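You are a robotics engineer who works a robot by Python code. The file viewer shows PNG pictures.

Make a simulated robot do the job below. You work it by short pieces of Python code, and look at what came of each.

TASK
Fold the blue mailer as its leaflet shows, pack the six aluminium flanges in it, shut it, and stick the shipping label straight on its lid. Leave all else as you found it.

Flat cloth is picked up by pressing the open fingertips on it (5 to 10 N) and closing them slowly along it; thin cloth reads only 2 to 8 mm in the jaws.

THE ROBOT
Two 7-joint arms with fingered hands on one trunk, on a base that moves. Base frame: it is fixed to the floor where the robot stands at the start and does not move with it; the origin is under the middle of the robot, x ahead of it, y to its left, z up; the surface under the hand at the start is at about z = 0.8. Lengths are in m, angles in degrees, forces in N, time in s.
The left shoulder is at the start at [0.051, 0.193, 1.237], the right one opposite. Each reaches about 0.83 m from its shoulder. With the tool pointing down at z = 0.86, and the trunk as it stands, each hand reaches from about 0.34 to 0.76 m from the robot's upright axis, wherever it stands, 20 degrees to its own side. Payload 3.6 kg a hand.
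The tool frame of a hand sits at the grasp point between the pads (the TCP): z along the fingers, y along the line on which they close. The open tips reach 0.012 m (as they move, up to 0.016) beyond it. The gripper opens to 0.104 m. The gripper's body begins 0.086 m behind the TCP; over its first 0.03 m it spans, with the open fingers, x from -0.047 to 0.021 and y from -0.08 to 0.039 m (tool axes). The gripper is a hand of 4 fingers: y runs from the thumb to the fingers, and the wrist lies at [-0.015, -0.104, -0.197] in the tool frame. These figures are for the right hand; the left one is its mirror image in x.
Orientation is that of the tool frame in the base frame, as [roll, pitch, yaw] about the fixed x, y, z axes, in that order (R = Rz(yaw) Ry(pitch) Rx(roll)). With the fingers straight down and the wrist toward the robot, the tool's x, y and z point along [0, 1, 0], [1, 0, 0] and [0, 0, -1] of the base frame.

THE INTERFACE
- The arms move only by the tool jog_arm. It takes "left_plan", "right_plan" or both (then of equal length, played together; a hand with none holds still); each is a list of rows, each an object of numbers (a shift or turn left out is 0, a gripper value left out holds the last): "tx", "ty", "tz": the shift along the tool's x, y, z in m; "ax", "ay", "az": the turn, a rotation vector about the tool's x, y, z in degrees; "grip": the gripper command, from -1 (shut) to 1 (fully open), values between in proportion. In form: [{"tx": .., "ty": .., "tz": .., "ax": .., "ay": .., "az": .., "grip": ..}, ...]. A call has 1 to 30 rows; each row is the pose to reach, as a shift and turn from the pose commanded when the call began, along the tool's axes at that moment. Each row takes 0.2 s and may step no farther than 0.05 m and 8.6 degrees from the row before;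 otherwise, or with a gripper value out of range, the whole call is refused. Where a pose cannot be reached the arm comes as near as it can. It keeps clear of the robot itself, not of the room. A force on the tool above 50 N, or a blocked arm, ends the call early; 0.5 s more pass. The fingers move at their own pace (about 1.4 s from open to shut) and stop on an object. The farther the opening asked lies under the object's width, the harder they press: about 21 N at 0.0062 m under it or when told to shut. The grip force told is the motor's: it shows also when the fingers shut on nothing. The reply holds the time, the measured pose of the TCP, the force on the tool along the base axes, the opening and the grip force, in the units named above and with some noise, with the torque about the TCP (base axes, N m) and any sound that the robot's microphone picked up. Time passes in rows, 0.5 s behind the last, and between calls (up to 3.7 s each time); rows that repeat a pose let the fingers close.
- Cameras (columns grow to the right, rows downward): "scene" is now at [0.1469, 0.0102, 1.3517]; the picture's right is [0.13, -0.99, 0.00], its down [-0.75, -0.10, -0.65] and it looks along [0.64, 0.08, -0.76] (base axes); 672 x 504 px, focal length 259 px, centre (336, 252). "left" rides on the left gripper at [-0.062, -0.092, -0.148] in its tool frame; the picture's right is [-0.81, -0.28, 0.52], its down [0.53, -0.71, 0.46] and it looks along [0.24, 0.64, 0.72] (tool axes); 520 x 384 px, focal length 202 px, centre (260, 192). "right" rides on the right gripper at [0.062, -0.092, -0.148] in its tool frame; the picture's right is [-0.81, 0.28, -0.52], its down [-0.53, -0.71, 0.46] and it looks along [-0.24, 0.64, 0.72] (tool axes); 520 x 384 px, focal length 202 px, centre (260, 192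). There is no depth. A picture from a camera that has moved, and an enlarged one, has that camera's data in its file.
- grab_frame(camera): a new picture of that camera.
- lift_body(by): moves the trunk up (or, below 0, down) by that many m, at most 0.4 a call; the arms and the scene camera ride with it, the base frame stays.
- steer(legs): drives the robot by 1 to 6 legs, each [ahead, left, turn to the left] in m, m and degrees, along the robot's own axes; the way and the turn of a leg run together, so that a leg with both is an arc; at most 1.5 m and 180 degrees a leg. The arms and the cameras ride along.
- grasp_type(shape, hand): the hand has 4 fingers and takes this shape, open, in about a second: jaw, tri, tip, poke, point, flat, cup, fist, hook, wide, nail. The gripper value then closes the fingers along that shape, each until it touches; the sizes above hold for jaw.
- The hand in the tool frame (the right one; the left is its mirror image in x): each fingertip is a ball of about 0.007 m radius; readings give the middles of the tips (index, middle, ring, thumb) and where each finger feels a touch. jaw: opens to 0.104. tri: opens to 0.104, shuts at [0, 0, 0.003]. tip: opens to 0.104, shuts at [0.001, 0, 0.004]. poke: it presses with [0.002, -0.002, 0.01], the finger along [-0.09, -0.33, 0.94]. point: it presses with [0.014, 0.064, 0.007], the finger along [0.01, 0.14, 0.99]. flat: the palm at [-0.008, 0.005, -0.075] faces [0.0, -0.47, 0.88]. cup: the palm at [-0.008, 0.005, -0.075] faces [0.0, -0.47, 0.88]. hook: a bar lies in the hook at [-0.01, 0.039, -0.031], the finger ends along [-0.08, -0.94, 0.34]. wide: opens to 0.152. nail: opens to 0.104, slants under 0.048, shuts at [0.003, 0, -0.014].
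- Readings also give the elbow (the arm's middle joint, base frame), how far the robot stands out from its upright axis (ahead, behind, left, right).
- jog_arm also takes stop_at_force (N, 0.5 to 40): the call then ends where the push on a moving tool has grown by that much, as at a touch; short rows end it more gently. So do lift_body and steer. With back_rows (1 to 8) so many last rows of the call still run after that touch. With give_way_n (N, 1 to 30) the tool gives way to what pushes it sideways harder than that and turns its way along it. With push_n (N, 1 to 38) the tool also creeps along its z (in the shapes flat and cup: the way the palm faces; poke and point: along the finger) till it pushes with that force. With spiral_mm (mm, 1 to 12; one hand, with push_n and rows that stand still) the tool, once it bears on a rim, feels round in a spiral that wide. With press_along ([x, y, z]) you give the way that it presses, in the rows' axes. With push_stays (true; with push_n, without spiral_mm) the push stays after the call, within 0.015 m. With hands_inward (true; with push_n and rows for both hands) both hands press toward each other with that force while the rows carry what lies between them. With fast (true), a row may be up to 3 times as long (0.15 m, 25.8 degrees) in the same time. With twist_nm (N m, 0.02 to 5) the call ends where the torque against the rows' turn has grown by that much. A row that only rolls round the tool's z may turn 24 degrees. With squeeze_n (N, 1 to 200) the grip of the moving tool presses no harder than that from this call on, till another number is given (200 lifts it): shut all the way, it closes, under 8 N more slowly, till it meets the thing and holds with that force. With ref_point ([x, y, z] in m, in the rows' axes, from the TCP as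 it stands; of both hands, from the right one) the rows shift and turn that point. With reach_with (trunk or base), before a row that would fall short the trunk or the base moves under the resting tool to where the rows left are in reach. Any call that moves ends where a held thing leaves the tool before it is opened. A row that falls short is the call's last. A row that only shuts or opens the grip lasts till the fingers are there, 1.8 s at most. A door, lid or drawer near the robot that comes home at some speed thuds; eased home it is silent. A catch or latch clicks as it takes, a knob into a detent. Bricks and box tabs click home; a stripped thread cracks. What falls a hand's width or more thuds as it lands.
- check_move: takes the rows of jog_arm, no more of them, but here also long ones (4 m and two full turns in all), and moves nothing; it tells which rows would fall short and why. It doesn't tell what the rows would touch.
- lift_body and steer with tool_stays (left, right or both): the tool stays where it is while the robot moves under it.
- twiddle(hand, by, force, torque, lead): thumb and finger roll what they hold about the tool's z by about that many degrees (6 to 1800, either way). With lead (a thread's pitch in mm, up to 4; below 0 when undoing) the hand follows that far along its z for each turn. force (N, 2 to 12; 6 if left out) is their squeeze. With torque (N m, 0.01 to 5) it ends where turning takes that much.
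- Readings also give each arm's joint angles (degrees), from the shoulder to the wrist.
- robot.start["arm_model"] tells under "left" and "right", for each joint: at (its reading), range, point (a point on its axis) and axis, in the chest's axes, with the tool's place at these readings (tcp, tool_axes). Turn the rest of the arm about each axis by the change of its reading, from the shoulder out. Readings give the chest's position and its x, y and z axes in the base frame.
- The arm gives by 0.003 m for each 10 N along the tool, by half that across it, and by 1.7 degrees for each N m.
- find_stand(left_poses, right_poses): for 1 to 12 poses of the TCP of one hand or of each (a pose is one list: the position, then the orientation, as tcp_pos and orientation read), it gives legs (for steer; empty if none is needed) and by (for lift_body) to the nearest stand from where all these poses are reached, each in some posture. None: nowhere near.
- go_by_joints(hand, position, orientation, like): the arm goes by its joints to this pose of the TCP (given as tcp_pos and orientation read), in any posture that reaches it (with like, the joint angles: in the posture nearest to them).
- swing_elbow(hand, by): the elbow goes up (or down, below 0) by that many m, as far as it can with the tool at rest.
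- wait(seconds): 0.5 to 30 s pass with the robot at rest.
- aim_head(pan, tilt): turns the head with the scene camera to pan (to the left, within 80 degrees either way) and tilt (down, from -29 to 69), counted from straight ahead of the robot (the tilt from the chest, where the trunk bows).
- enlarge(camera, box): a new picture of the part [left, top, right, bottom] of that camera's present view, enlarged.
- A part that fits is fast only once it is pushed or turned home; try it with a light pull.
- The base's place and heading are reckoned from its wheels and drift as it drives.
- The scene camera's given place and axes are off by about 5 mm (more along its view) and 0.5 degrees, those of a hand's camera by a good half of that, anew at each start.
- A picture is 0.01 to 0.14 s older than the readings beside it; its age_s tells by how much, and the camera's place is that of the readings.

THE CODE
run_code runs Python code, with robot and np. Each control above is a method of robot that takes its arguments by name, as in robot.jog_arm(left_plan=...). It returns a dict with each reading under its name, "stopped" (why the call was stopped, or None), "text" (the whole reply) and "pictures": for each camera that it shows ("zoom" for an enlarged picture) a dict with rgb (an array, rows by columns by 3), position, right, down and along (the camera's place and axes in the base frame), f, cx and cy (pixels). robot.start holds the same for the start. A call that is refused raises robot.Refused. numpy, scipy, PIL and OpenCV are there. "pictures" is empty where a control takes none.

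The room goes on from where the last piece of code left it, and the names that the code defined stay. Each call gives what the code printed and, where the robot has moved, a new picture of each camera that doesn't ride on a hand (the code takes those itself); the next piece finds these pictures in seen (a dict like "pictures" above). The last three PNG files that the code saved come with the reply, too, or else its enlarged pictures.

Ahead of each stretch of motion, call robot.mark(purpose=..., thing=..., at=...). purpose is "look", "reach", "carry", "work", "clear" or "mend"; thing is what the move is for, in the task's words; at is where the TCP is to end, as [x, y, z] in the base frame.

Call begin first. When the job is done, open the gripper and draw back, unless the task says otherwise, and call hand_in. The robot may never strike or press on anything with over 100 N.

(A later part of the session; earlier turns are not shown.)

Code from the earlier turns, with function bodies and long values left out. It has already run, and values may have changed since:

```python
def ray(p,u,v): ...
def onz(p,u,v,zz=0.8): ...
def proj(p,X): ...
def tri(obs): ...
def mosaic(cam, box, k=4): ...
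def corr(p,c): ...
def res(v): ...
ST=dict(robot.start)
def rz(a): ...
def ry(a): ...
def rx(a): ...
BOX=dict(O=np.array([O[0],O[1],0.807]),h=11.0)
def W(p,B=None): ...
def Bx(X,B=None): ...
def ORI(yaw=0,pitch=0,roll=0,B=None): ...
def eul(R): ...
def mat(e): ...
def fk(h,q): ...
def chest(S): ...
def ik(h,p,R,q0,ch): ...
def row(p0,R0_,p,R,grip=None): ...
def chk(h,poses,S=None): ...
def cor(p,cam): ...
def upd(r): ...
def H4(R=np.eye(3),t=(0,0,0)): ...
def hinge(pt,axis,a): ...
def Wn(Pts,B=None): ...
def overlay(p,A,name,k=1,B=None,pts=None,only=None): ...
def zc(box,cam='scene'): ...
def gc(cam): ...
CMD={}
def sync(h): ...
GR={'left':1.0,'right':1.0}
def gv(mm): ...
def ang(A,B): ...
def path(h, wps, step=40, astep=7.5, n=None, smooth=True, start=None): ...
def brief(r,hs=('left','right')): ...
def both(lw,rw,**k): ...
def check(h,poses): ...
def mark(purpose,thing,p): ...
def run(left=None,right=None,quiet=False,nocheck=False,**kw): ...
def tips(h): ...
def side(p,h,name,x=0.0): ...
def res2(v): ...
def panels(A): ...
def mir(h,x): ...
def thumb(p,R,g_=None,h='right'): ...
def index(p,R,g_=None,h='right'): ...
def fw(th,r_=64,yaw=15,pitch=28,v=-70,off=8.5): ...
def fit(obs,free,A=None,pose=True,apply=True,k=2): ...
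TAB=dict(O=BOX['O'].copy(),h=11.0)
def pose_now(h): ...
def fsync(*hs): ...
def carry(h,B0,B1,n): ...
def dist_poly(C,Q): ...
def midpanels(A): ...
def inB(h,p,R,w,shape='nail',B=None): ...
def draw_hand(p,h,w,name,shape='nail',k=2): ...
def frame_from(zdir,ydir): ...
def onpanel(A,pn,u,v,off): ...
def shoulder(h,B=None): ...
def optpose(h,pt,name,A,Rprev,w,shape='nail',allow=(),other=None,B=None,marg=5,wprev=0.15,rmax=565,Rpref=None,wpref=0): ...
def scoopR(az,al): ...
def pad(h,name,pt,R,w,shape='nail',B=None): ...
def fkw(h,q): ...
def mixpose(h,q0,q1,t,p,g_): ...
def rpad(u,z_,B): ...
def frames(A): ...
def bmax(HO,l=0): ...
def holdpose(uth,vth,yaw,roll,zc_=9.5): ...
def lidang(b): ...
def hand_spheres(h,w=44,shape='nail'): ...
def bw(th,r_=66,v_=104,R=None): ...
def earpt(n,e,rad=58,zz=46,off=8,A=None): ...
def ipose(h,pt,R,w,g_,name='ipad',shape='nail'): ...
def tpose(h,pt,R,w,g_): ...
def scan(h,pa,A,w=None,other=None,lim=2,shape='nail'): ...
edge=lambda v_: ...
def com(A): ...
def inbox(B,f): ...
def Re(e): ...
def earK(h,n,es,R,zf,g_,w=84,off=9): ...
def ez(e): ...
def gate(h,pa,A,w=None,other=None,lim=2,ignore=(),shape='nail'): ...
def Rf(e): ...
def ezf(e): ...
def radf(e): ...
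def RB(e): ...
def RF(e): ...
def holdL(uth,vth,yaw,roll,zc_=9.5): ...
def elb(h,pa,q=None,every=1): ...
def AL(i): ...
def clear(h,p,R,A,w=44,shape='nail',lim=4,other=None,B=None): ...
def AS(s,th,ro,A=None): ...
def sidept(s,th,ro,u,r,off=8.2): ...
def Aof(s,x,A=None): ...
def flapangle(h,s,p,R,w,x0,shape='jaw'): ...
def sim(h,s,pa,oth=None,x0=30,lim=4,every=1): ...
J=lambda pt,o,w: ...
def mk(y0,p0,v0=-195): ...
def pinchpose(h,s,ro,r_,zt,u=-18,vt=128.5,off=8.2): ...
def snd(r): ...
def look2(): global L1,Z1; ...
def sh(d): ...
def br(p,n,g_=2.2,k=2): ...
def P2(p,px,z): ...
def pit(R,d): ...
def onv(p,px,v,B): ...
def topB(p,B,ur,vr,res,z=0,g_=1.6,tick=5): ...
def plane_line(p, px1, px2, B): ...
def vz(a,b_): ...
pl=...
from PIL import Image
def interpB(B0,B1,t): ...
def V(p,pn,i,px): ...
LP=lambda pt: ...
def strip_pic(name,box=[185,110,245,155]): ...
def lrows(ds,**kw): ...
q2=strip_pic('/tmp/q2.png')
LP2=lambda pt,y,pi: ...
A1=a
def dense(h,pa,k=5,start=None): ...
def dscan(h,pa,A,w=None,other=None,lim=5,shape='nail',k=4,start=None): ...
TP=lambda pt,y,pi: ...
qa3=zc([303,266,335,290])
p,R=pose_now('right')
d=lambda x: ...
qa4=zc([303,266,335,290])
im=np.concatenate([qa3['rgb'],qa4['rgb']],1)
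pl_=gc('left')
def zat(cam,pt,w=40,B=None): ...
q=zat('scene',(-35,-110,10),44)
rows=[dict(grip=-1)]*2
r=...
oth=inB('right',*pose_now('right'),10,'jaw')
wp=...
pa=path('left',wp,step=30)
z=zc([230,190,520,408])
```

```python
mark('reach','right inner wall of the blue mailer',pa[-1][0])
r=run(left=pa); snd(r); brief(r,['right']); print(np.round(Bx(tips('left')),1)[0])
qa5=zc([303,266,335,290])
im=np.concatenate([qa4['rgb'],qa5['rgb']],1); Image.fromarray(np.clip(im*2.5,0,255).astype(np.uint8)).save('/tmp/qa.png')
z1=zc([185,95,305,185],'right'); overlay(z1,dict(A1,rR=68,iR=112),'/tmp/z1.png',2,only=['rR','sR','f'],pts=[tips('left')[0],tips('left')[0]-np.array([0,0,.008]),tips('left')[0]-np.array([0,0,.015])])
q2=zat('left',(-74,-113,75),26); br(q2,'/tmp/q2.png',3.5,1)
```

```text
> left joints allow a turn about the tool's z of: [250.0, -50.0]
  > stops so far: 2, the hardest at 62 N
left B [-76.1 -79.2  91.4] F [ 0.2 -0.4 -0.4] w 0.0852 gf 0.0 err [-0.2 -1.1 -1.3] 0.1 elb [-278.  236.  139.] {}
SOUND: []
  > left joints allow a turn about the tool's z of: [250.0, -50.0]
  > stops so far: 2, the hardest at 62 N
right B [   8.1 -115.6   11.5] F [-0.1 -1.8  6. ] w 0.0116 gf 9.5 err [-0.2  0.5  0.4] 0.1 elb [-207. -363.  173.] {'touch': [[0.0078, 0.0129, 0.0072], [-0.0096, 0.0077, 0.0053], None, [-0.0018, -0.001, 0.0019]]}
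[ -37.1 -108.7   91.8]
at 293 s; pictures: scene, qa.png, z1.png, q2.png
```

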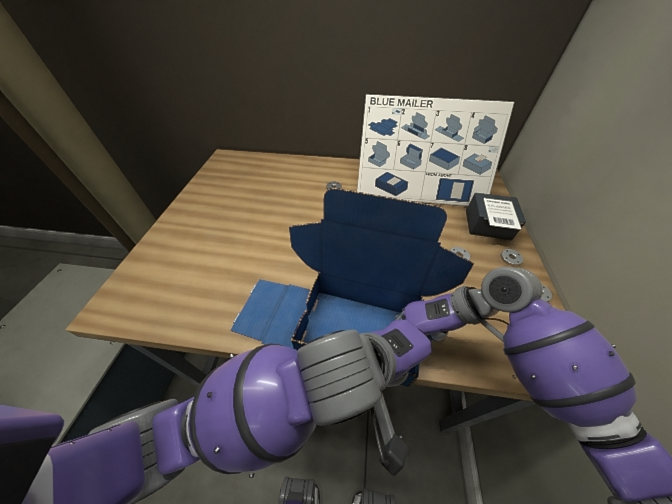

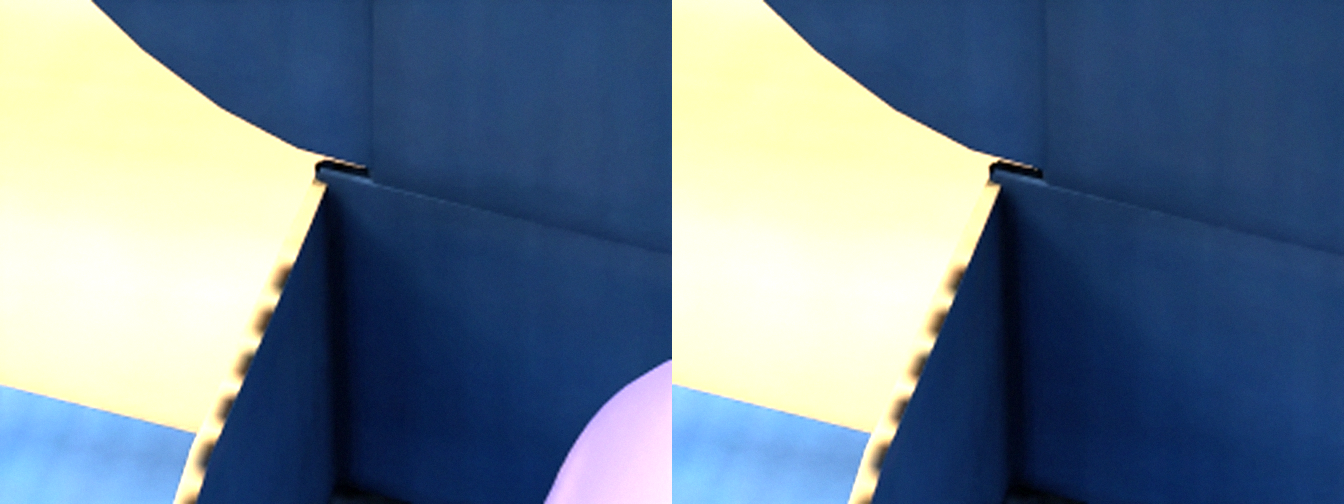

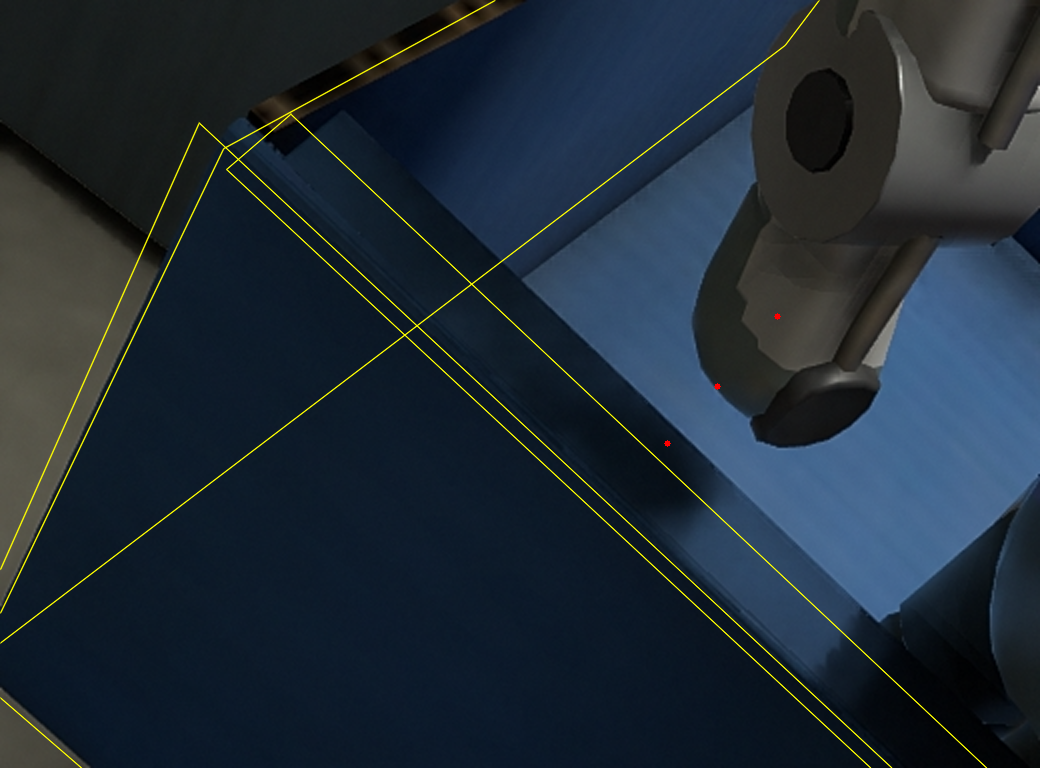

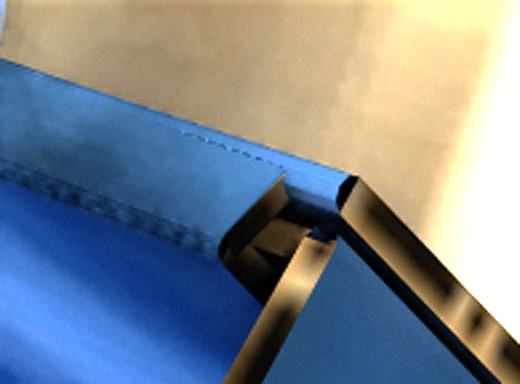

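```python
q0=strip_pic('/tmp/q0.png',[190,100,250,145])
mark('work','right inner wall of the blue mailer',W((-78,-76,76)))
r=lrows([(0,0,-6),(0,0,-7),(-1,1,-7),(-2,2,-7),(-2.5,3,-7),(-2.5,3,-7),(-2.5,3,-7)],push_n=22,push_stays=True)
q1=strip_pic('/tmp/q1.png',[190,100,250,145])
q2=zat('left',(-74,-113,75),26); br(q2,'/tmp/q2.png',3.5,1)
print(r['text'])
```

```text
> left joints allow a turn about the tool's z of: [260.0, -40.0]
  > stops so far: 2, the hardest at 62 N
left B [-77.7 -79.4  76.1] F [-3.3 -0.1 20.8] w 0.084 gf 0.0 err [0. 0. 0.] 0.0 elb [-297.  246.  142.] {'mean force': [-3.38, 0.19, 19.19], 'touch': [[0.0042, 0.0552, 0.0091], None, None, None]}
right B [   8.  -115.4   11.8] F [ 1.5 -0.7  4.4] w 0.0102 gf 9.4 err [-0.3  0.7  0.7] 0.1 elb [-207. -363.  173.] {'mean force': [1.41, -0.79, 6.85], 'touch': [[0.0077, 0.0128, 0.007], [-0.0094, 0.007, 0.003], None, [-0.0005, -0.0015, 0.0018]]}
SOUND: []
[ -36.  -112.8   80.3] [[-0.6, -101.9, 8.8], [15.9, -101.1, 9.6], [32.3, -99.6, 12.6], [8.9, -120.7, 9.8]]
t: 294.4
left_tcp_pos: [0.3656, 0.0776, 0.8791]
left_orientation: [172.0, 0.1, 55.2]
left_contact_force: [-3.3, -0.3, 20.8]
left_mean force: [-3.38, 0.19, 19.19]
left_still pressing with: 22
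left_ft_torque: [-0.6, -0.97, -0.05]
left_grip_width: 0.084
left_finger_force: 0.0
left_shape: nail
left_fingertips: [[-0.0005, 0.0535, 0.0033], [0.0088, -0.004, -0.0469], [0.025, -0.007, -0.0548], [0.0012, -0.0512, 0.0028]]
left_touch: [[0.0042, 0.0552, 0.0091], -, -, -]
left_joint angles: [30.0, 19.7, -61.0, 133.9, 1.8, -78.0, 22.7]
left_elbow: [0.1275, 0.3893, 0.9453]
right_tcp_pos: [0.4533, 0.0467, 0.8148]
right_orientation: [179.9, 0.2, -165.3]
right_contact_force: [1.5, -0.6, 4.4]
right_mean force: [1.41, -0.79, 6.85]
right_still pressing with: 6
right_ft_torque: [0.08, 0.09, 0.0]
right_grip_width: 0.0102
right_finger_force: 9.4
right_shape: jaw
right_fingertips: [[0.0058, 0.015, 0.003], [-0.0105, 0.0125, 0.0023], [-0.0269, 0.0108, -0.0007], [0.0002, -0.0053, 0.002]]
right_touch: [[0.0077, 0.0128, 0.007], [-0.0094, 0.007, 0.003], -, [-0.0005, -0.0015, 0.0018]]
right_joint angles: [30.7, 30.7, -20.6, 105.7, 66.8, -86.4, -64.8]
right_elbow: [0.2539, -0.2134, 0.976]
left joints allow a turn about the tool's z of: [260.0, -40.0]
trunk travel left (down, up): [-0.466, 0.07]
robot x, y, heading: [0.0718, 0.0988, 11.3]
stands out: [0.437, 0.26, 0.348, 0.417]
chest position: [0.0991, 0.1064, 1.246]
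chest axes: [[0.9165, 0.1796, -0.3575], [-0.1924, 0.9813, -0.0003], [0.3508, 0.0691, 0.9339]]
head pan, tilt: [7.3, 49.4]
stops so far: 2, the hardest at 62 N
at 295 s; pictures: scene, q0.png, q1.png, q2.png
```

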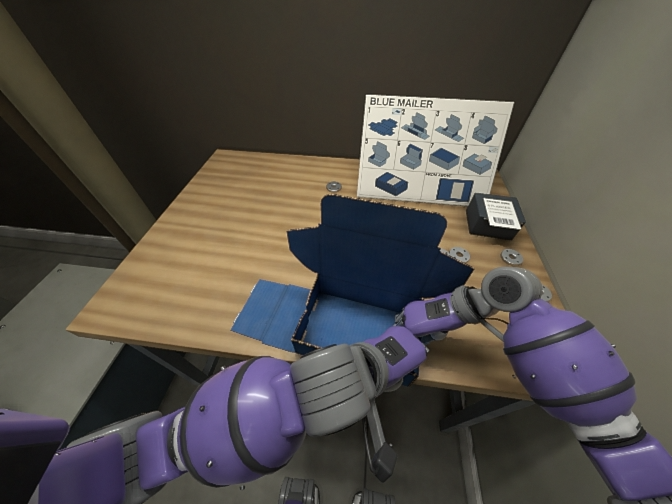

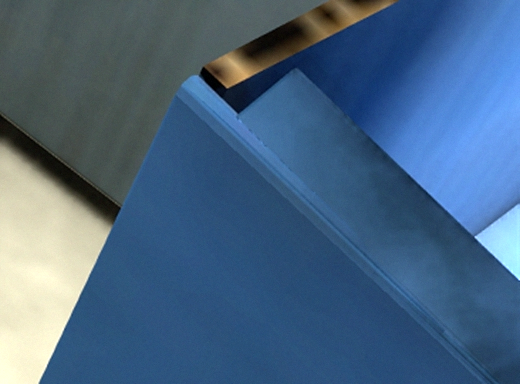

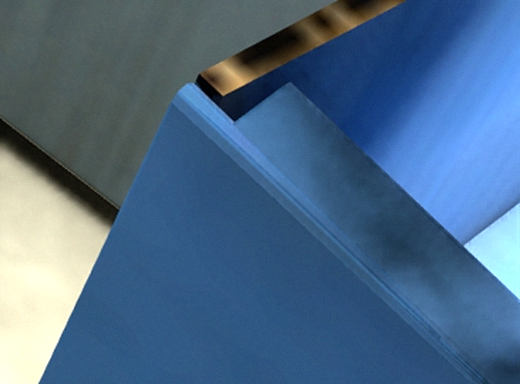

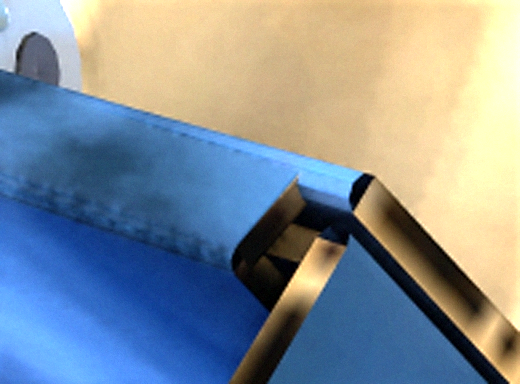

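```python
r=lrows([(-0.7,1.2,0),(-1.5,2.4,0),(-2.2,3.6,0),(-3,4.8,0),(-3,5,0),(-3,5,0)],push_n=36,push_stays=True)
q1=strip_pic('/tmp/q1.png',[190,100,250,145])
q2=zat('left',(-74,-113,75),26); br(q2,'/tmp/q2.png',3.5,1)
qa6=zc([303,266,335,290])
im=np.concatenate([qa5['rgb'],qa6['rgb']],1); Image.fromarray(np.clip(im*2.5,0,255).astype(np.uint8)).save('/tmp/qa.png')
```

```text
> left joints allow a turn about the tool's z of: [260.0, -40.0]
  > heard: click, click
  > stops so far: 2, the hardest at 62 N
left B [-81.9 -76.1  73.3] F [-0.6 -3.8 33.6] w 0.0848 gf 0.1 err [0. 0. 0.] 0.0 elb [-305.  256.  140.] {'touch': [[0.0036, 0.0575, 0.0074], None, None, None]}
right B [   8.  -115.2   11.7] F [ 1.8 -0.5  6.5] w 0.0103 gf 10.2 err [-0.3  0.9  0.6] 0.0 elb [-207. -363.  173.] {'touch': [[0.0093, 0.0141, 0.009], [-0.009, 0.0073, 0.0028], None, [-0.0011, -0.0017, 0.0024]]}
SOUND: ['heard: click, click']
[ -38.9 -110.4   80.8] [[-0.6, -101.7, 8.7], [15.8, -100.9, 9.5], [32.2, -99.4, 12.6], [9.2, -122.7, 10.0]]
at 296 s; pictures: scene, q1.png, q2.png, qa.png
```

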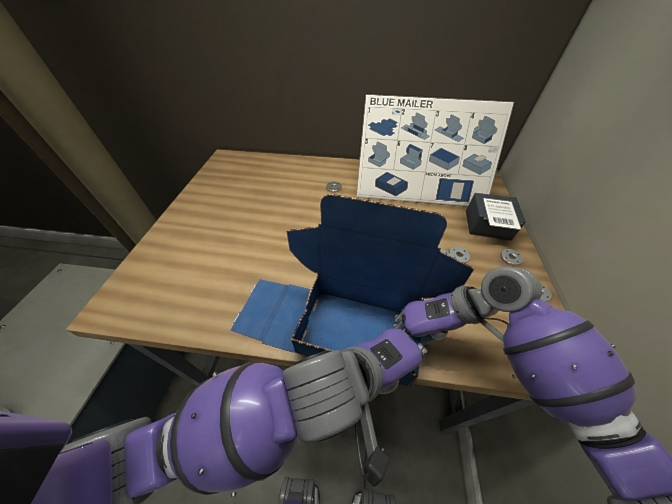

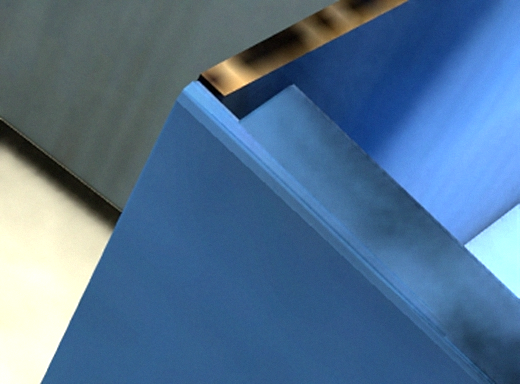

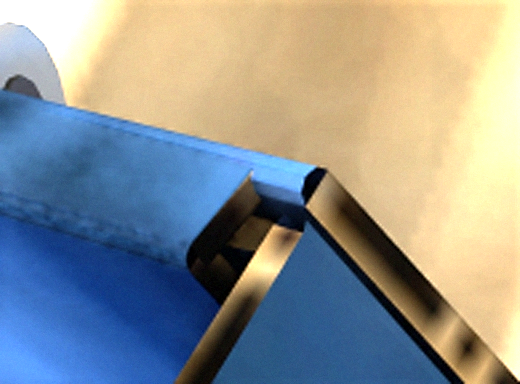

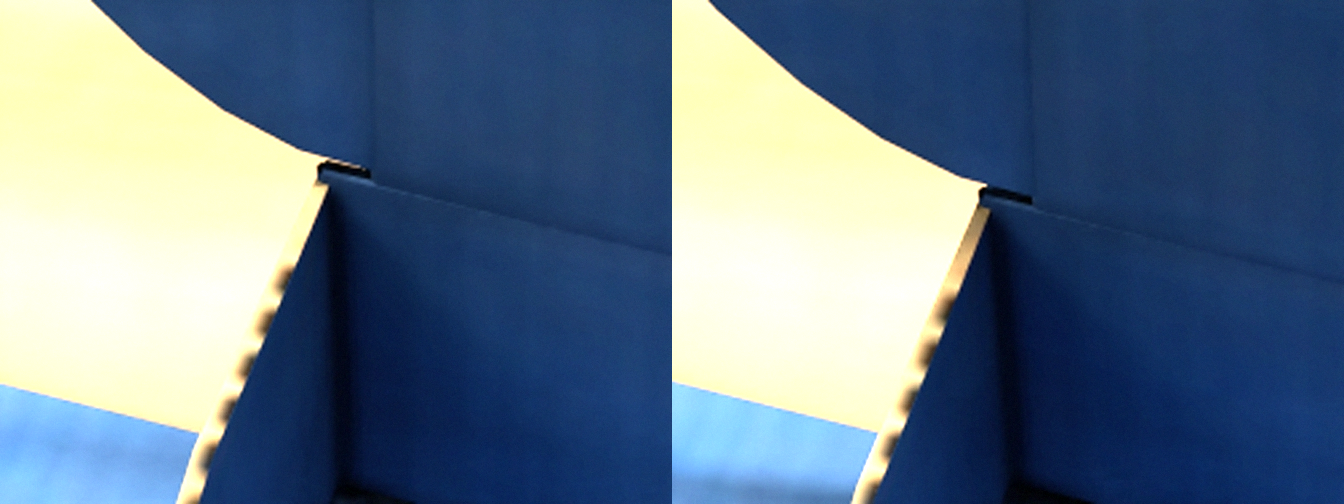

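```python
import linecache,re
src={k:''.join(v[2]) for k,v in linecache.cache.items() if k.startswith('code') and len(v)>2}
ks=sorted(src,key=lambda s:int(re.sub(r'\D','',s) or 0))
JL=lambda pt,o,w:ipose('left',pt,ORI(-o[0],o[1],-o[2]),w,gv(w),shape='jaw')
def leftplan():
    y0,p0,v0=25,48,195
    Kp=JL((-106,v0+10,-32),(y0,p0,0),104)
    K0=JL((-60,v0,-33),(y0,p0,0),104)
    KA=[JL((-57,v0,-8),(y0,p0,0),104),JL((-52,v0,15),(y0,p0,0),104),JL((-50,v0-4,40),(y0,p0,0),104),JL((-48,181,70),(y0+1,p0-2,0),104),JL((-46,164,99),(y0+6,p0-7,0),104),JL((-43,144,121),(46,30,0),104),JL(sidept('L',90,0,-38,49),(62,22,0),104)]
    KB=[JL(sidept('L',90,22,-30,50),(78,18,0),100),JL(sidept('L',90,45,-24,50),(88,18,0),88),JL(sidept('L',90,70,-20,50),(90,21,0),74),JL(sidept('L',90,90,-20,50),(90,23,0),62)]
    PP=[pinchpose('left','L',ro,r_,zt,vt=130 if ro==100 else 128.5)[0] for ro,r_,zt in((100,50,60),(112,50,57),(125,49,54),(138,48,48),(150,47,42),(160,46,37),(170,46,34),(180,46,32))]
    return Kp,K0,KA,KB,PP
p,R=pose_now('left'); F_=np.array(ST['left_contact_force']); CMD['left']=[p-0.0003*F_*np.array([.5,.5,1]),R]
sync('right')
def mkB(u,v,yaw): return dict(O=W((u,v,0),TAB),h=11+yaw)
for c in[(-72,-15,4),(-64,10,7),(-58,30,9)]:
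    Bc=mkB(*c); Kp,K0,KA,KB,PP=inbox(Bc,leftplan)
    tr=[LP2((-60,-100,110),-38,5),inbox(Bc,lambda:JL((-110,60,110),(25,20,0),104)),inbox(Bc,lambda:JL((-110,190,40),(25,38,0),104))]
    pa=path('left',tr+[Kp,K0]+KA+KB+PP,step=30)
    print(c,'overhang',round(-121-Bx(W((-77.7,195,0),Bc),TAB)[0]),'hold',[round(Bx(W(x,Bc),TAB)[0]+121) for x in((-30,-84,0),(33,-9,0),(-38,111,0))],check('left',pa))
    elb('left',pa,every=6)
    pH,RH=inbox(Bc,lambda:holdpose(-30,-84,50,-4,7))
    print(check('right',[(pH+[0,0,.1],RH),(pH,RH)]), inbox(Bc,lambda:clear('right',pH,RH,dict(A1,rR=85,iR=95),84,lim=8)))
```

```text
(-72, -15, 4) overhang 42 hold [25, 83, 3] left hand would fall short: row 3, 4, 5, 6, 7, 8, 9, 10, 11, 12, 13, 14, 15, 16, 17, 18, 19, 20, 21, 22, 23, 24, 25, 26 (row 3: joint 4 at its end (1 is at the shoulder); short by 0.005 m and 1.0 degrees; another posture of the arm reaches the last pose; with reach_with the robot looks for a place from which the rows are in reach)
[-299.  269.  142.] [-222.   27.  282.] 0.0 [ 32.  19. -61. 138.   3. -85.  24.]
[-203.  335.  216.] [-406.  129.  204.] 28.1 [  63.   31. -145.  144.  -58. -115.   98.]
[-287.  438.  266.] [-424.  283.   64.] 0.0 [  55.   56. -144.  111.  -87.  -96.  132.]
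[-264.  434.  273.] [-368.  285.   48.] 0.0 [  61.   55. -143.  108.  -86.  -95.  136.]
[-380.  502.  414.] [-262.  309.  233.] 0.0 [ 103.   94. -142.  140.  -81.  -14.  125.]
[-216.  460.  412.] [-91. 264. 240.] 0.0 [ 109.   64. -129.  120.  -24.   19.   77.]
every row is in reach {'tpad/base': 0, 'ipad/base': -1, 'tpad/table': 2, 'ipad/table': 2}
(-64, 10, 7) overhang 44 hold [37, 91, 6] left hand would fall short: row 3, 4, 5, 6, 7, 8, 9, 10, 11, 12, 13, 14, 15, 16, 17, 18, 19, 20, 21, 22, 23, 24, 25, 26 (row 3: joint 4 at its end (1 is at the shoulder); short by 0.004 m and 1.0 degrees; another posture of the arm reaches the last pose; with reach_with the robot looks for a place from which the rows are in reach)
[-299.  268.  141.] [-223.   27.  282.] 0.0 [ 32.  19. -61. 138.   3. -85.  24.]
[-204.  341.  219.] [-402.  131.  203.] 31.9 [  64.   32. -144.  144.  -57. -115.   99.]
[-293.  446.  275.] [-431.  287.   76.] 0.0 [  55.   58. -145.  114.  -86.  -97.  132.]
[-270.  436.  272.] [-376.  295.   43.] 0.0 [  60.   55. -143.  106.  -85.  -98.  139.]
[-403.  500.  419.] [-274.  322.  231.] 0.0 [ 100.   98. -140.  139.  -90.  -15.  134.]
[-239.  472.  415.] [-98. 288. 242.] 0.0 [ 110.   69. -130.  120.  -24.   20.   77.]
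every row is in reach {'tpad/base': 0, 'ipad/base': -1, 'tpad/table': 2, 'ipad/table': 2}
(-58, 30, 9) overhang 44 hold [47, 97, 8] left hand would fall short: row 4, 5, 6, 7, 8, 9, 10, 11, 12, 13, 14, 15, 16, 17, 18, 19, 20, 21, 22, 23, 24, 25, 26, 27 (row 4: joint 4 at its end (1 is at the shoulder); short by 0.065 m and 10.0 degrees; another posture of the arm reaches the last pose; with reach_with the robot looks for a place from which the rows are in reach)
[-300.  269.  141.] [-223.   27.  282.] 0.0 [ 32.  19. -61. 138.   3. -84.  24.]
[-195.  338.  224.] [-394.  128.  203.] 36.4 [  66.   32. -144.  144.  -55. -115.   99.]
[-299.  459.  293.] [-432.  289.  100.] 0.0 [  57.   63. -146.  119.  -86.  -96.  130.]
[-274.  430.  261.] [-382.  306.   23.] 0.0 [  57.   54. -142.  100.  -83. -100.  143.]
[-405.  500.  422.] [-300.  328.  214.] 0.0 [  94.   98. -141.  138.  -93.  -27.  136.]
[-137.  363.  550.] [-121.  318.  265.] 5.3 [ -37.  147.   -9.  125. -106.  -44.  172.]
[-112.  353.  500.] [-86. 224. 242.] 0.0 [-49. 147.  16. 121. -41.  -5. 115.]
every row is in reach {'tpad/base': 0, 'ipad/base': -1, 'tpad/table': 2, 'ipad/table': 2}
at 296 s; pictures: scene
```

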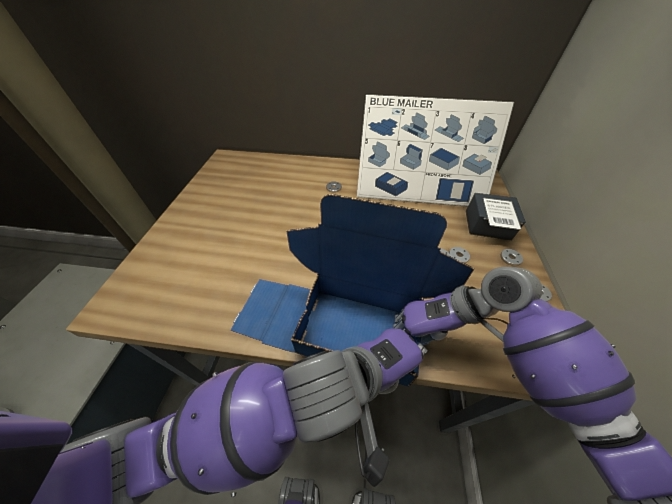

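```python
def ltransit():
    return [JL((-55,30,112),(52,4,0),104),JL((-48,150,100),(62,10,0),104),JL((-55,185,45),(60,16,0),104),JL((-94,195,24),(42,28,0),104),JL((-106,203,-4),(31,40,0),104)]
for back in (0,100):
  for c in[(-72,-15,4),(-64,0,7)]:
    Bc=mkB(c[0]+back,c[1],c[2]); Kp,K0,KA,KB,PP=inbox(Bc,leftplan)
    pa=path('left',[LP2((-45,-95,112),-40,4)]+inbox(Bc,ltransit)+[Kp,K0]+KA+KB+PP,step=30)
    print(back,c,check('left',pa))
    elb('left',pa,every=5)
```

```text
0 (-72, -15, 4) left hand would fall short: row 3, 4, 5, 6, 7, 8, 9, 10, 11, 12, 13, 14, 15, 16, 17, 18, 19, 20, 21, 22, 23, 24 (row 3: joint 4 at its end (1 is at the shoulder); short by 0.013 m and 0.0 degrees; another posture of the arm reaches the last pose; with reach_with the robot looks for a place from which the rows are in reach)
[-286.  271.  146.] [-210.   29.  285.] 0.0 [ 35.  20. -60. 137.   7. -85.  23.]
[-424.   80.  147.] [-184.  166.  285.] 34.6 [   5.  -21.    3.  144.   19. -111.  -52.]
[-433.  168.  129.] [-222.  325.  250.] 0.0 [   5.   -7.   38.  137.   59. -112.  -68.]
[-559.  132.  191.] [-366.  332.  109.] 0.0 [-21. -14.  42. 119.  87. -77. -97.]
[-519.  116.  169.] [-377.  287.  -16.] 0.0 [ -12.  -17.   40.   91.  109.  -70. -124.]
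[-548.   91.  196.] [-336.  285.  159.] 0.0 [-20. -21.  37. 133.  86. -71. -87.]
[-405.  152.  127.] [-203.  311.  261.] 0.0 [  10.  -10.   36.  138.   65. -115.  -65.]
[-355.  195.  123.] [-89. 250. 223.] 0.0 [  19.    0.   12.  118.   63. -109.  -71.]
0 (-64, 0, 7) left hand would fall short: row 3, 4, 5, 6, 7, 8, 9, 10, 11, 12, 13, 14, 15, 16, 17, 18, 19, 20, 21, 22, 23, 24, 25 (row 3: joint 4 at its end (1 is at the shoulder); short by 0.01 m and 0.0 degrees; another posture of the arm reaches the last pose; with reach_with the robot looks for a place from which the rows are in reach)
[-286.  271.  146.] [-209.   29.  286.] 0.0 [ 35.  20. -60. 138.   7. -85.  23.]
[-426.   98.  141.] [-184.  165.  285.] 35.0 [   5.  -17.    1.  144.   20. -108.  -46.]
[-431.  163.  129.] [-229.  327.  257.] 0.0 [   6.   -8.   40.  139.   58. -113.  -67.]
[-557.  125.  191.] [-371.  333.  115.] 0.0 [-20. -16.  44. 120.  86. -77. -95.]
[-516.  110.  169.] [-385.  286.  -20.] 0.0 [ -12.  -18.   43.   90.  110.  -71. -125.]
[-554.   89.  202.] [-345.  284.  155.] 0.0 [-22. -22.  37. 132.  88. -68. -88.]
[-412.  153.  127.] [-214.  318.  260.] 0.0 [   9.  -10.   39.  138.   66. -113.  -64.]
[-358.  195.  123.] [-95. 264. 223.] 0.0 [  18.   -0.   15.  119.   64. -109.  -71.]
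100 (-72, -15, 4) every row is in reach
[-287.  271.  146.] [-211.   30.  286.] 0.0 [ 34.  20. -60. 138.   7. -85.  23.]
[-272.  382.  210.] [-135.  143.  300.] 0.0 [ 40.  42. -44. 137.  36. -73.  16.]
[-343.  484.  334.] [-119.  316.  261.] 0.0 [ 23.  73. -30. 124.  82. -33. -29.]
[-471.  443.  282.] [-257.  335.  120.] 0.0 [ -21.   55.   -9.  116.  164.   -8. -132.]
[-499.  284.  166.] [-278.  287.  -21.] 0.0 [ -10.   18.   -2.   87.  162.  -35. -151.]
[-485.  407.  242.] [-240.  283.  153.] 0.0 [ -17.   45.   -7.  126.  144.    1. -114.]
[-321.  485.  347.] [-107.  311.  260.] 0.0 [ 40.  75. -48. 123. 101. -23. -46.]
[-229.  408.  262.] [ 11. 251. 222.] 0.0 [ 56.  49. -53.  97. 109. -52. -69.]
100 (-64, 0, 7) every row is in reach
[-287.  272.  145.] [-211.   30.  285.] 0.0 [ 34.  20. -60. 138.   7. -85.  23.]
[-272.  377.  206.] [-141.  136.  300.] 0.0 [ 40.  41. -45. 138.  33. -74.  20.]
[-343.  486.  340.] [-125.  310.  270.] 0.0 [ 23.  75. -29. 127.  75. -33. -19.]
[-457.  458.  299.] [-248.  341.  136.] 0.0 [ -21.   60.   -9.  118.  160.   -5. -125.]
[-519.  274.  173.] [-303.  287.  -21.] 0.0 [ -14.   16.    0.   88.  162.  -36. -153.]
[-529.  341.  212.] [-260.  278.  124.] 0.0 [ -20.   29.   -0.  122.  129.   -7. -109.]
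[-311.  495.  404.] [-142.  317.  250.] 0.1 [  93.   82. -113.  127.  164.    0. -103.]
[-190.  439.  384.] [  3. 277. 240.] 0.0 [  98.   58. -110.  100.  151.  -32.  -94.]
[-143.  396.  379.] [ 15. 195. 242.] 0.0 [ 100.   46. -111.  100.   97.  -37.  -39.]
at 296 s; pictures: scene
```

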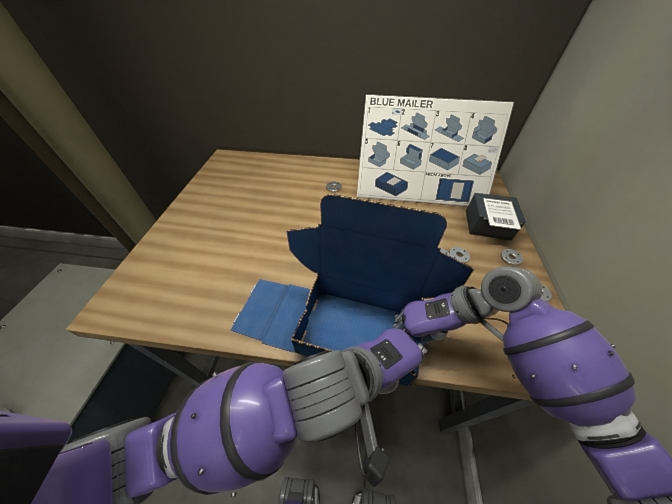

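```python
for x in pl: 
    yw=np.degrees(np.arctan2(*(rz(TAB['h']).T@x[1][:,1])[[1,0]])); print(Bx(x[0],TAB).round(),round(yw),np.round(rz(TAB['h']).T@x[1][:,2],2))
Bc=mkB(-72,-15,4); Kp,K0,KA,KB,PP=inbox(Bc,leftplan)
pa=path('left',[LP2((-45,-100,100),-38,5),LP2((-100,-94,95),-40,6)],step=30)+list(pl[5:]); pa+=path('left',[Kp,K0]+KA+KB+PP,step=30,start=pa[-1])
print(len(pa),check('left',pa)); elb('left',pa,every=3)
```

```text
[-146. -119.   77.] -53 [ 0.06 -0.08 -1.  ]
[-146. -119.   86.] -53 [ 0.06 -0.08 -1.  ]
[-146. -119.   95.] -53 [ 0.06 -0.08 -1.  ]
[-180. -105.  100.] -53 [ 0.05 -0.06 -1.  ]
[-205.  -89.   96.] -52 [ 0.06 -0.08 -0.99]
[-222.  -70.   68.] -52 [ 0.11 -0.14 -0.98]
[-227.  -47.   48.] -51 [ 0.16 -0.19 -0.97]
[-226.  -16.   33.] -48 [ 0.21 -0.23 -0.95]
[-224.   18.   20.] -45 [ 0.27 -0.26 -0.93]
[-224.   51.    6.] -43 [ 0.32 -0.29 -0.9 ]
[-231.   82.   -6.] -38 [ 0.39 -0.3  -0.87]
[-245.  113.  -17.] -33 [ 0.47 -0.29 -0.83]
[-256.  144.  -30.] -28 [ 0.54 -0.28 -0.79]
[-256.  171.  -46.] -23 [ 0.61 -0.26 -0.74]
[-252.  196.  -70.] -21 [ 0.69 -0.27 -0.67]
36 left hand would fall short: row 9, 10, 11, 12, 25, 26, 27, 28 (row 9: the arm would meet the robot's body; short by 0.062 m and 11.0 degrees; another posture of the arm reaches the last pose; with reach_with the robot looks for a place from which the rows are in reach)
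[-294.  272.  144.] [-213.   28.  276.] 0.0 [ 33.  20. -61. 137.   5. -83.  24.]
[-346.  281.  137.] [-261.   43.  278.] 2.4 [ 23.  22. -62. 144.  -2. -85.  20.]
[-437.  379.  195.] [-323.  113.  188.] 0.0 [  2.  42. -58. 139. -20. -43.  29.]
[-452.  440.  267.] [-371.  208.  114.] 0.0 [-10.  58. -54. 127. -86. -30. 101.]
[-473.  432.  267.] [-442.  268.   30.] 0.0 [ -15.   55.  -56.  103. -120.  -59.  141.]
[-449.  414.  232.] [-386.  288.  -21.] 0.0 [  -4.   50.  -55.   89. -123.  -61.  153.]
[-439.  451.  278.] [-368.  284.   52.] 0.0 [  -8.   61.  -53.  109. -113.  -57.  142.]
[-394.  492.  359.] [-333.  287.  164.] 0.0 [ -9.  80. -49. 133. -94. -45. 127.]
[-353.  502.  429.] [-260.  309.  234.] 0.0 [  5.  94. -46. 140. -82. -20. 128.]
[-347.  498.  390.] [-167.  305.  269.] 0.0 [ 25.  85. -41. 134. -74.  20. 124.]
[-301.  456.  287.] [-91. 263. 239.] 0.0 [ 39.  62. -46. 120. -76.  44. 117.]
[-273.  425.  254.] [-85. 205. 249.] 0.0 [  44.   53.  -49.  122. -103.   57.  141.]
at 296 s; pictures: scene
```

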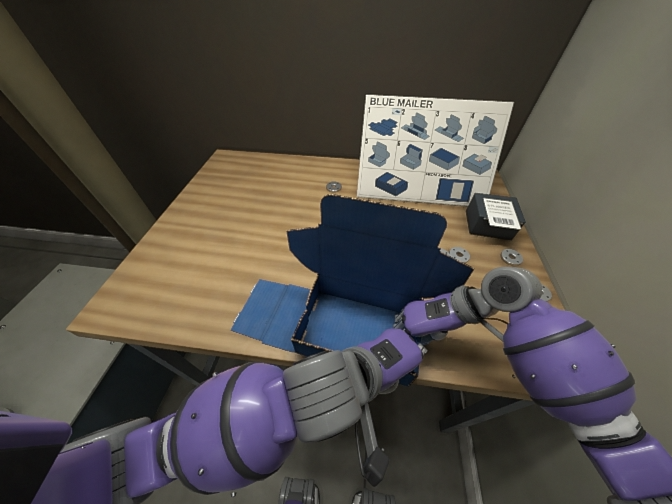

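```python
pa=path('left',[LP2((-40,-107,95),-38,5),LP2((-42,-92,118),-40,5)],step=22)
dscan('left',pa,A1,84,oth,6)
mark('clear','right inner wall of the blue mailer',pa[-1][0])
r=run(left=pa); snd(r)
q1=strip_pic('/tmp/q1.png',[190,100,250,145])
q=zat('scene',(-35,-110,10),44); br(q,'/tmp/q.png',3.5,1)
r=upd(robot.steer(legs=[[-0.10,0,0]],tool_stays='right')); brief(r); print([l for l in r['text'].split('\n') if l.startswith(('robot x','stands out','chest pos'))]); snd(r)
fsync('left','right'); print(ST['right_joint angles'],ST['left_joint angles'])
z=zc([230,170,520,388]); overlay(z,A1,'/tmp/z.png',2)
```

```text
left 3 rows {'ipad/eFR': (4, -0.75), 'ipad/sR': (3, -0.75), 'imid/rR': (3, -0.75), 'idist/rR': (3, -0.75), 'ipad/rR': (-3, -0.5), 'imid/iR': (3, -0.75), 'idist/iR': (3, -0.75), 'ipad/iR': (-3, -0.75), 'idist/other palm': (15, -0.5), 'ipad/other palm': (17, 0.75)}
  > left joints allow a turn about the tool's z of: [240.0, -50.0]
  > stops so far: 2, the hardest at 62 N
left B [-80.  -57.5 107.1] F [ 0.4 -0.5  0.3] w 0.0842 gf 0.1 err [ -1.2   2.3 -10.6] 4.9 elb [-262.  236.  146.] {}
SOUND: []
  > stops so far: 2, the hardest at 62 N
left B [-181.   -70.6  107.2] F [0.  0.4 0.1] w 0.0844 gf 0.1 err [-102.1  -10.8  -10.5] 5.2 elb [-361.  223.  143.] {}
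right B [   8.1 -115.1   11.4] F [0.6 0.3 6.5] w 0.0098 gf 9.8 err [ 0.1  0.1 -0.3] 0.2 elb [-224. -331.  192.] {'touch': [[0.0092, 0.0128, 0.008], [-0.0102, 0.0064, 0.0025], None, [-0.0008, -0.0008, 0.0021]]}
['robot x, y, heading: [-0.0332, 0.0829, 11.1]', 'stands out: [0.534, 0.26, 0.334, 0.379]', 'chest position: [-0.0, 0.0878, 1.2458]']
SOUND: []
[48.6, 23.8, -24.5, 81.0, 67.4, -87.6, -73.4] [35.8, 16.3, -56.3, 137.2, 12.5, -94.3, 20.2]
at 300 s; pictures: scene, q1.png, q.png, z.png
```

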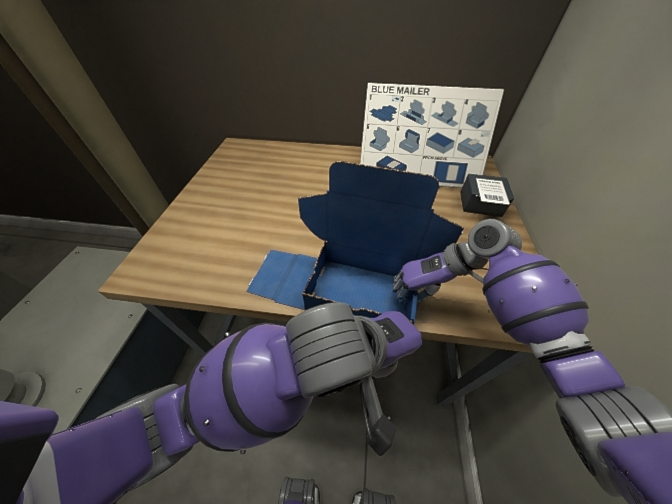

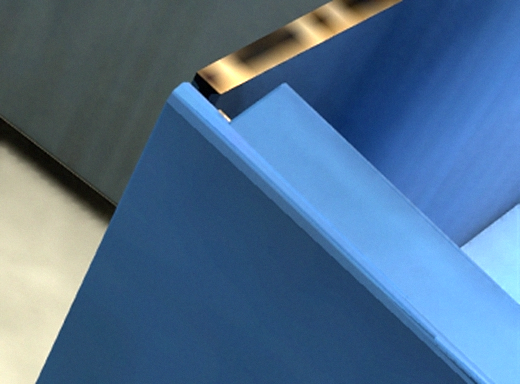

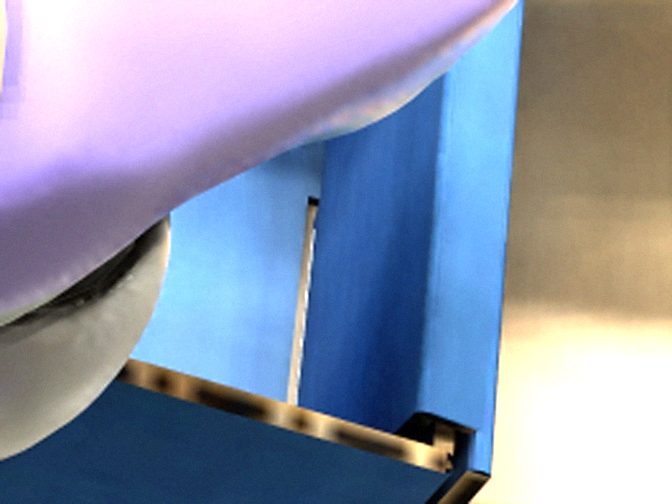

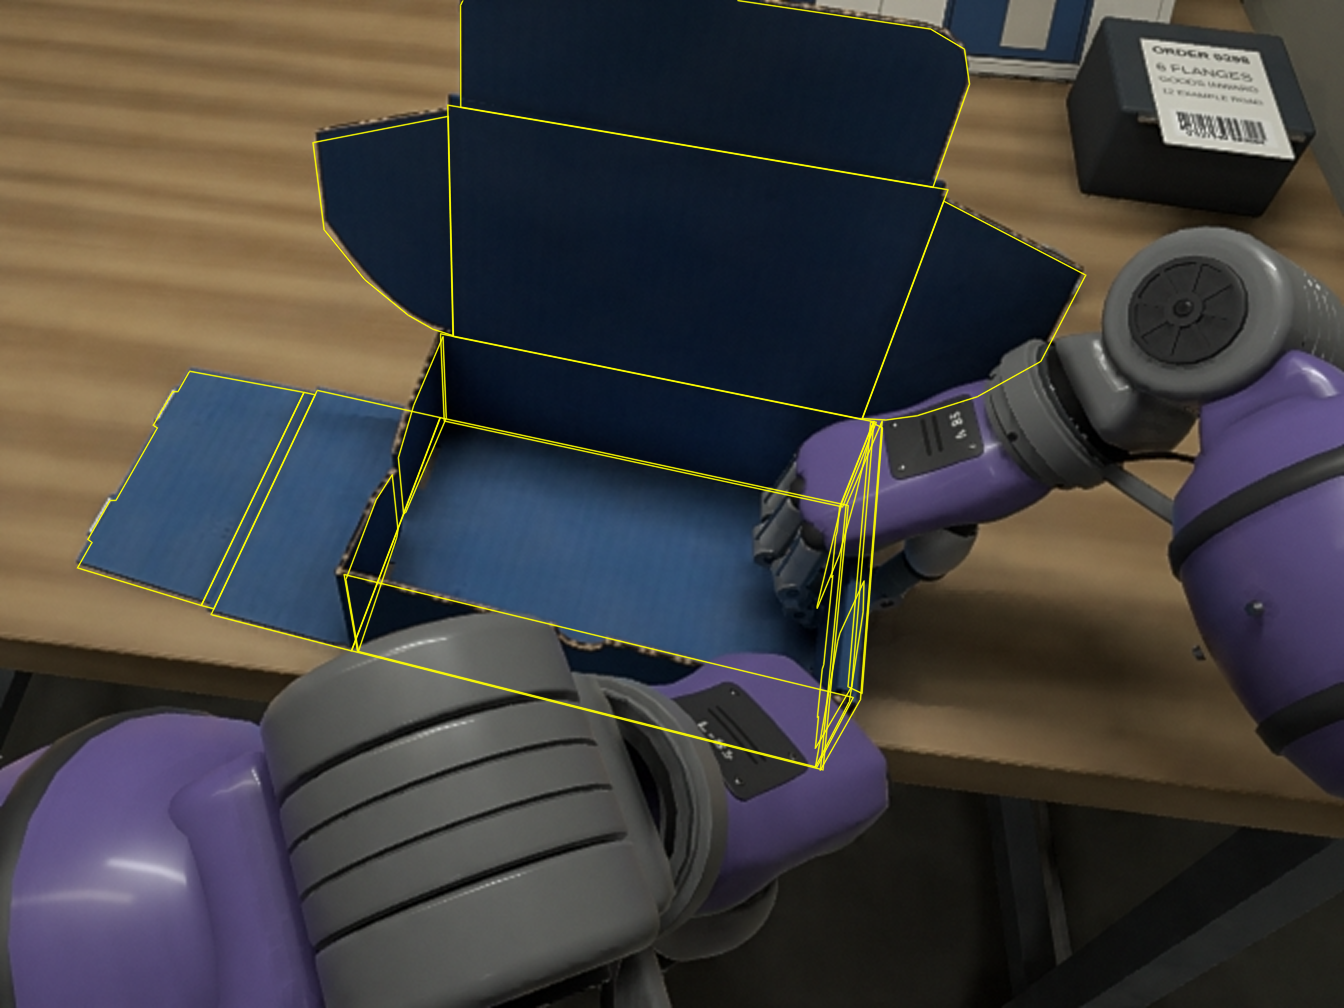

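```python
Bc=mkB(-70,-10,5)
pr,Rr0=pose_now('right'); rel=Bx(pr); Rrel=rz(BOX['h']).T@Rr0
Bs=[interpB(BOX,Bc,t) for t in (0,0.12,0.35,0.62,0.87,1)]
dr=[(W(rel+[0,0,3],b),rz(b['h']+2.5*t)@Rrel,-1) for b,t in zip(Bs,(0,0.12,0.35,0.62,0.87,1))]
print(check('right',dr)); elb('right',dr,every=5)
Kp,K0,KA,KB,PP=inbox(Bc,leftplan)
tl=inbox(Bc,lambda:[JL((-125,-20,70),(45,14,0),104),JL((-128,100,20),(36,30,0),104),JL((-125,200,-25),(26,46,0),104)])
pa=path('left',tl,step=36)
full=pa+path('left',[K0]+KA+KB+PP,step=30,start=pa[-1])
print(len(pa),check('left',pa),check('left',full)); elb('left',full,every=3)
inbox(Bc,lambda:dscan('left',pa,dict(A1,rR=80,iR=100),104,None,15,'jaw'))
```

```text
every row is in reach
[-312. -311.  192.] [ -33. -234.  210.] 0.0 [ 49.  24. -24.  81.  68. -88. -73.]
[-286. -292.  202.] [  -6. -220.  210.] 0.0 [ 54.  20. -26.  73.  68. -96. -87.]
9 every row is in reach every row is in reach
[-428.  297.  145.] [-312.   63.  269.] 0.0 [ 26.  24. -53. 140.   7. -80.  19.]
[-529.  400.  210.] [-369.  162.  172.] 0.0 [  2.  46. -43. 135. -17. -36.  39.]
[-557.  428.  251.] [-419.  246.   73.] 0.0 [ -10.   53.  -40.  115. -101.  -29.  126.]
[-540.  402.  215.] [-405.  288.  -15.] 0.0 [  -1.   46.  -43.   90. -127.  -45.  158.]
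[-530.  421.  231.] [-373.  287.   27.] 0.0 [  -1.   51.  -40.  100. -118.  -41.  152.]
[-515.  463.  288.] [-352.  279.  135.] 0.0 [ -4.  64. -34. 124. -88. -30. 126.]
[-467.  491.  349.] [-288.  305.  217.] 0.0 [  8.  77. -32. 130. -36.  -8.  88.]
[-423.  483.  337.] [-201.  313.  262.] 0.0 [ 36.  73. -42. 122. 101. -27. -46.]
[-351.  433.  280.] [-104.  282.  264.] 0.0 [ 53.  55. -46. 104. 106. -55. -62.]
[-325.  397.  252.] [-88. 231. 240.] 0.0 [ 55.  46. -49.  99.  94. -58. -57.]
[-306.  372.  242.] [-84. 186. 242.] 0.0 [ 58.  40. -52.  99.  72. -70. -43.]
left 9 rows {}
at 300 s; pictures: scene
```

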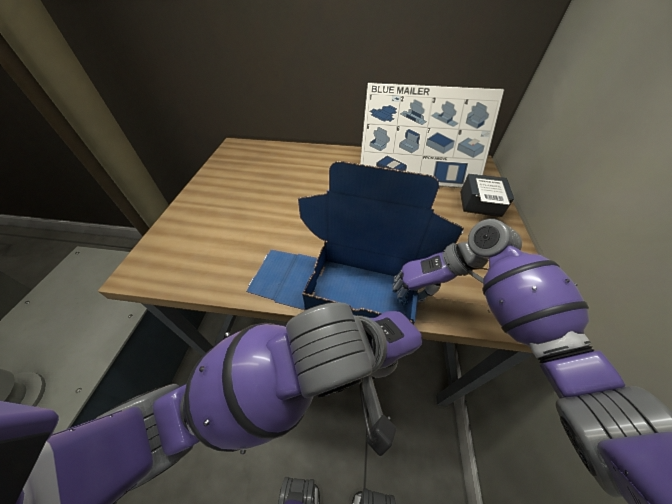

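```python
mark('reach','left side wall of the blue mailer',pa[-1][0])
r=upd(robot.grasp_type(shape='jaw',hand='left')); GR['left']=1.0; fsync('left')
pa=path('left',tl,step=36)
CMD['right']=[pr-np.array([0,0,.0018]),Rr0]
mark('carry','blue mailer',dr[-1][0])
r=run(left=pa,right=dr); snd(r); print(ST['stands out'],ST['left_joint angles'],ST['right_joint angles'])
BOX.update(Bc)
print(np.round(Bx(tips('right')),1))
A1.update(rR=78,iR=102,sL=0,b=91,l=-3,f=90.3)
z=zc([220,160,510,378]); overlay(z,A1,'/tmp/z.png',2); pr_=gc('right'); overlay(pr_,A1,'/tmp/r.png',2); pl_=gc('left'); overlay(pl_,A1,'/tmp/l.png',2)
```

```text
> left joints allow a turn about the tool's z of: [180.0, -30.0]
  > right joints allow a turn about the tool's z of: [150.0, -110.0]
  > stops so far: 2, the hardest at 62 N
left B [-230.   184.7  -65.9] F [ 0.6  0.7 -0.1] w 0.1038 gf 0.1 err [-0.2  0.2  0. ] 0.2 elb [-637.  191.  193.] {}
right B [   6.5 -110.6   13. ] F [-0.3  0.5 -0.5] w 0.0099 gf 10.2 err [-0.9  0.3 -0.1] 0.2 elb [-199. -316.  204.] {'touch': [[0.0071, 0.0112, 0.003], [-0.0093, 0.0052, 0.0031], None, [-0.0011, -0.0023, 0.0026]]}
SOUND: []
[0.565, 0.26, 0.375, 0.37] [-21.5, 12.7, 5.9, 93.8, -29.6, 39.4, 35.5] [54.6, 22.0, -29.0, 73.6, 70.3, -94.2, -86.1]
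[[  -4.  -101.7   10.3]
 [  14.3 -103.8   10.3]
 [  29.6  -98.7   13.8]
 [   6.4 -122.5   10.8]]
at 304 s; pictures: scene, z.png, r.png, l.png
```

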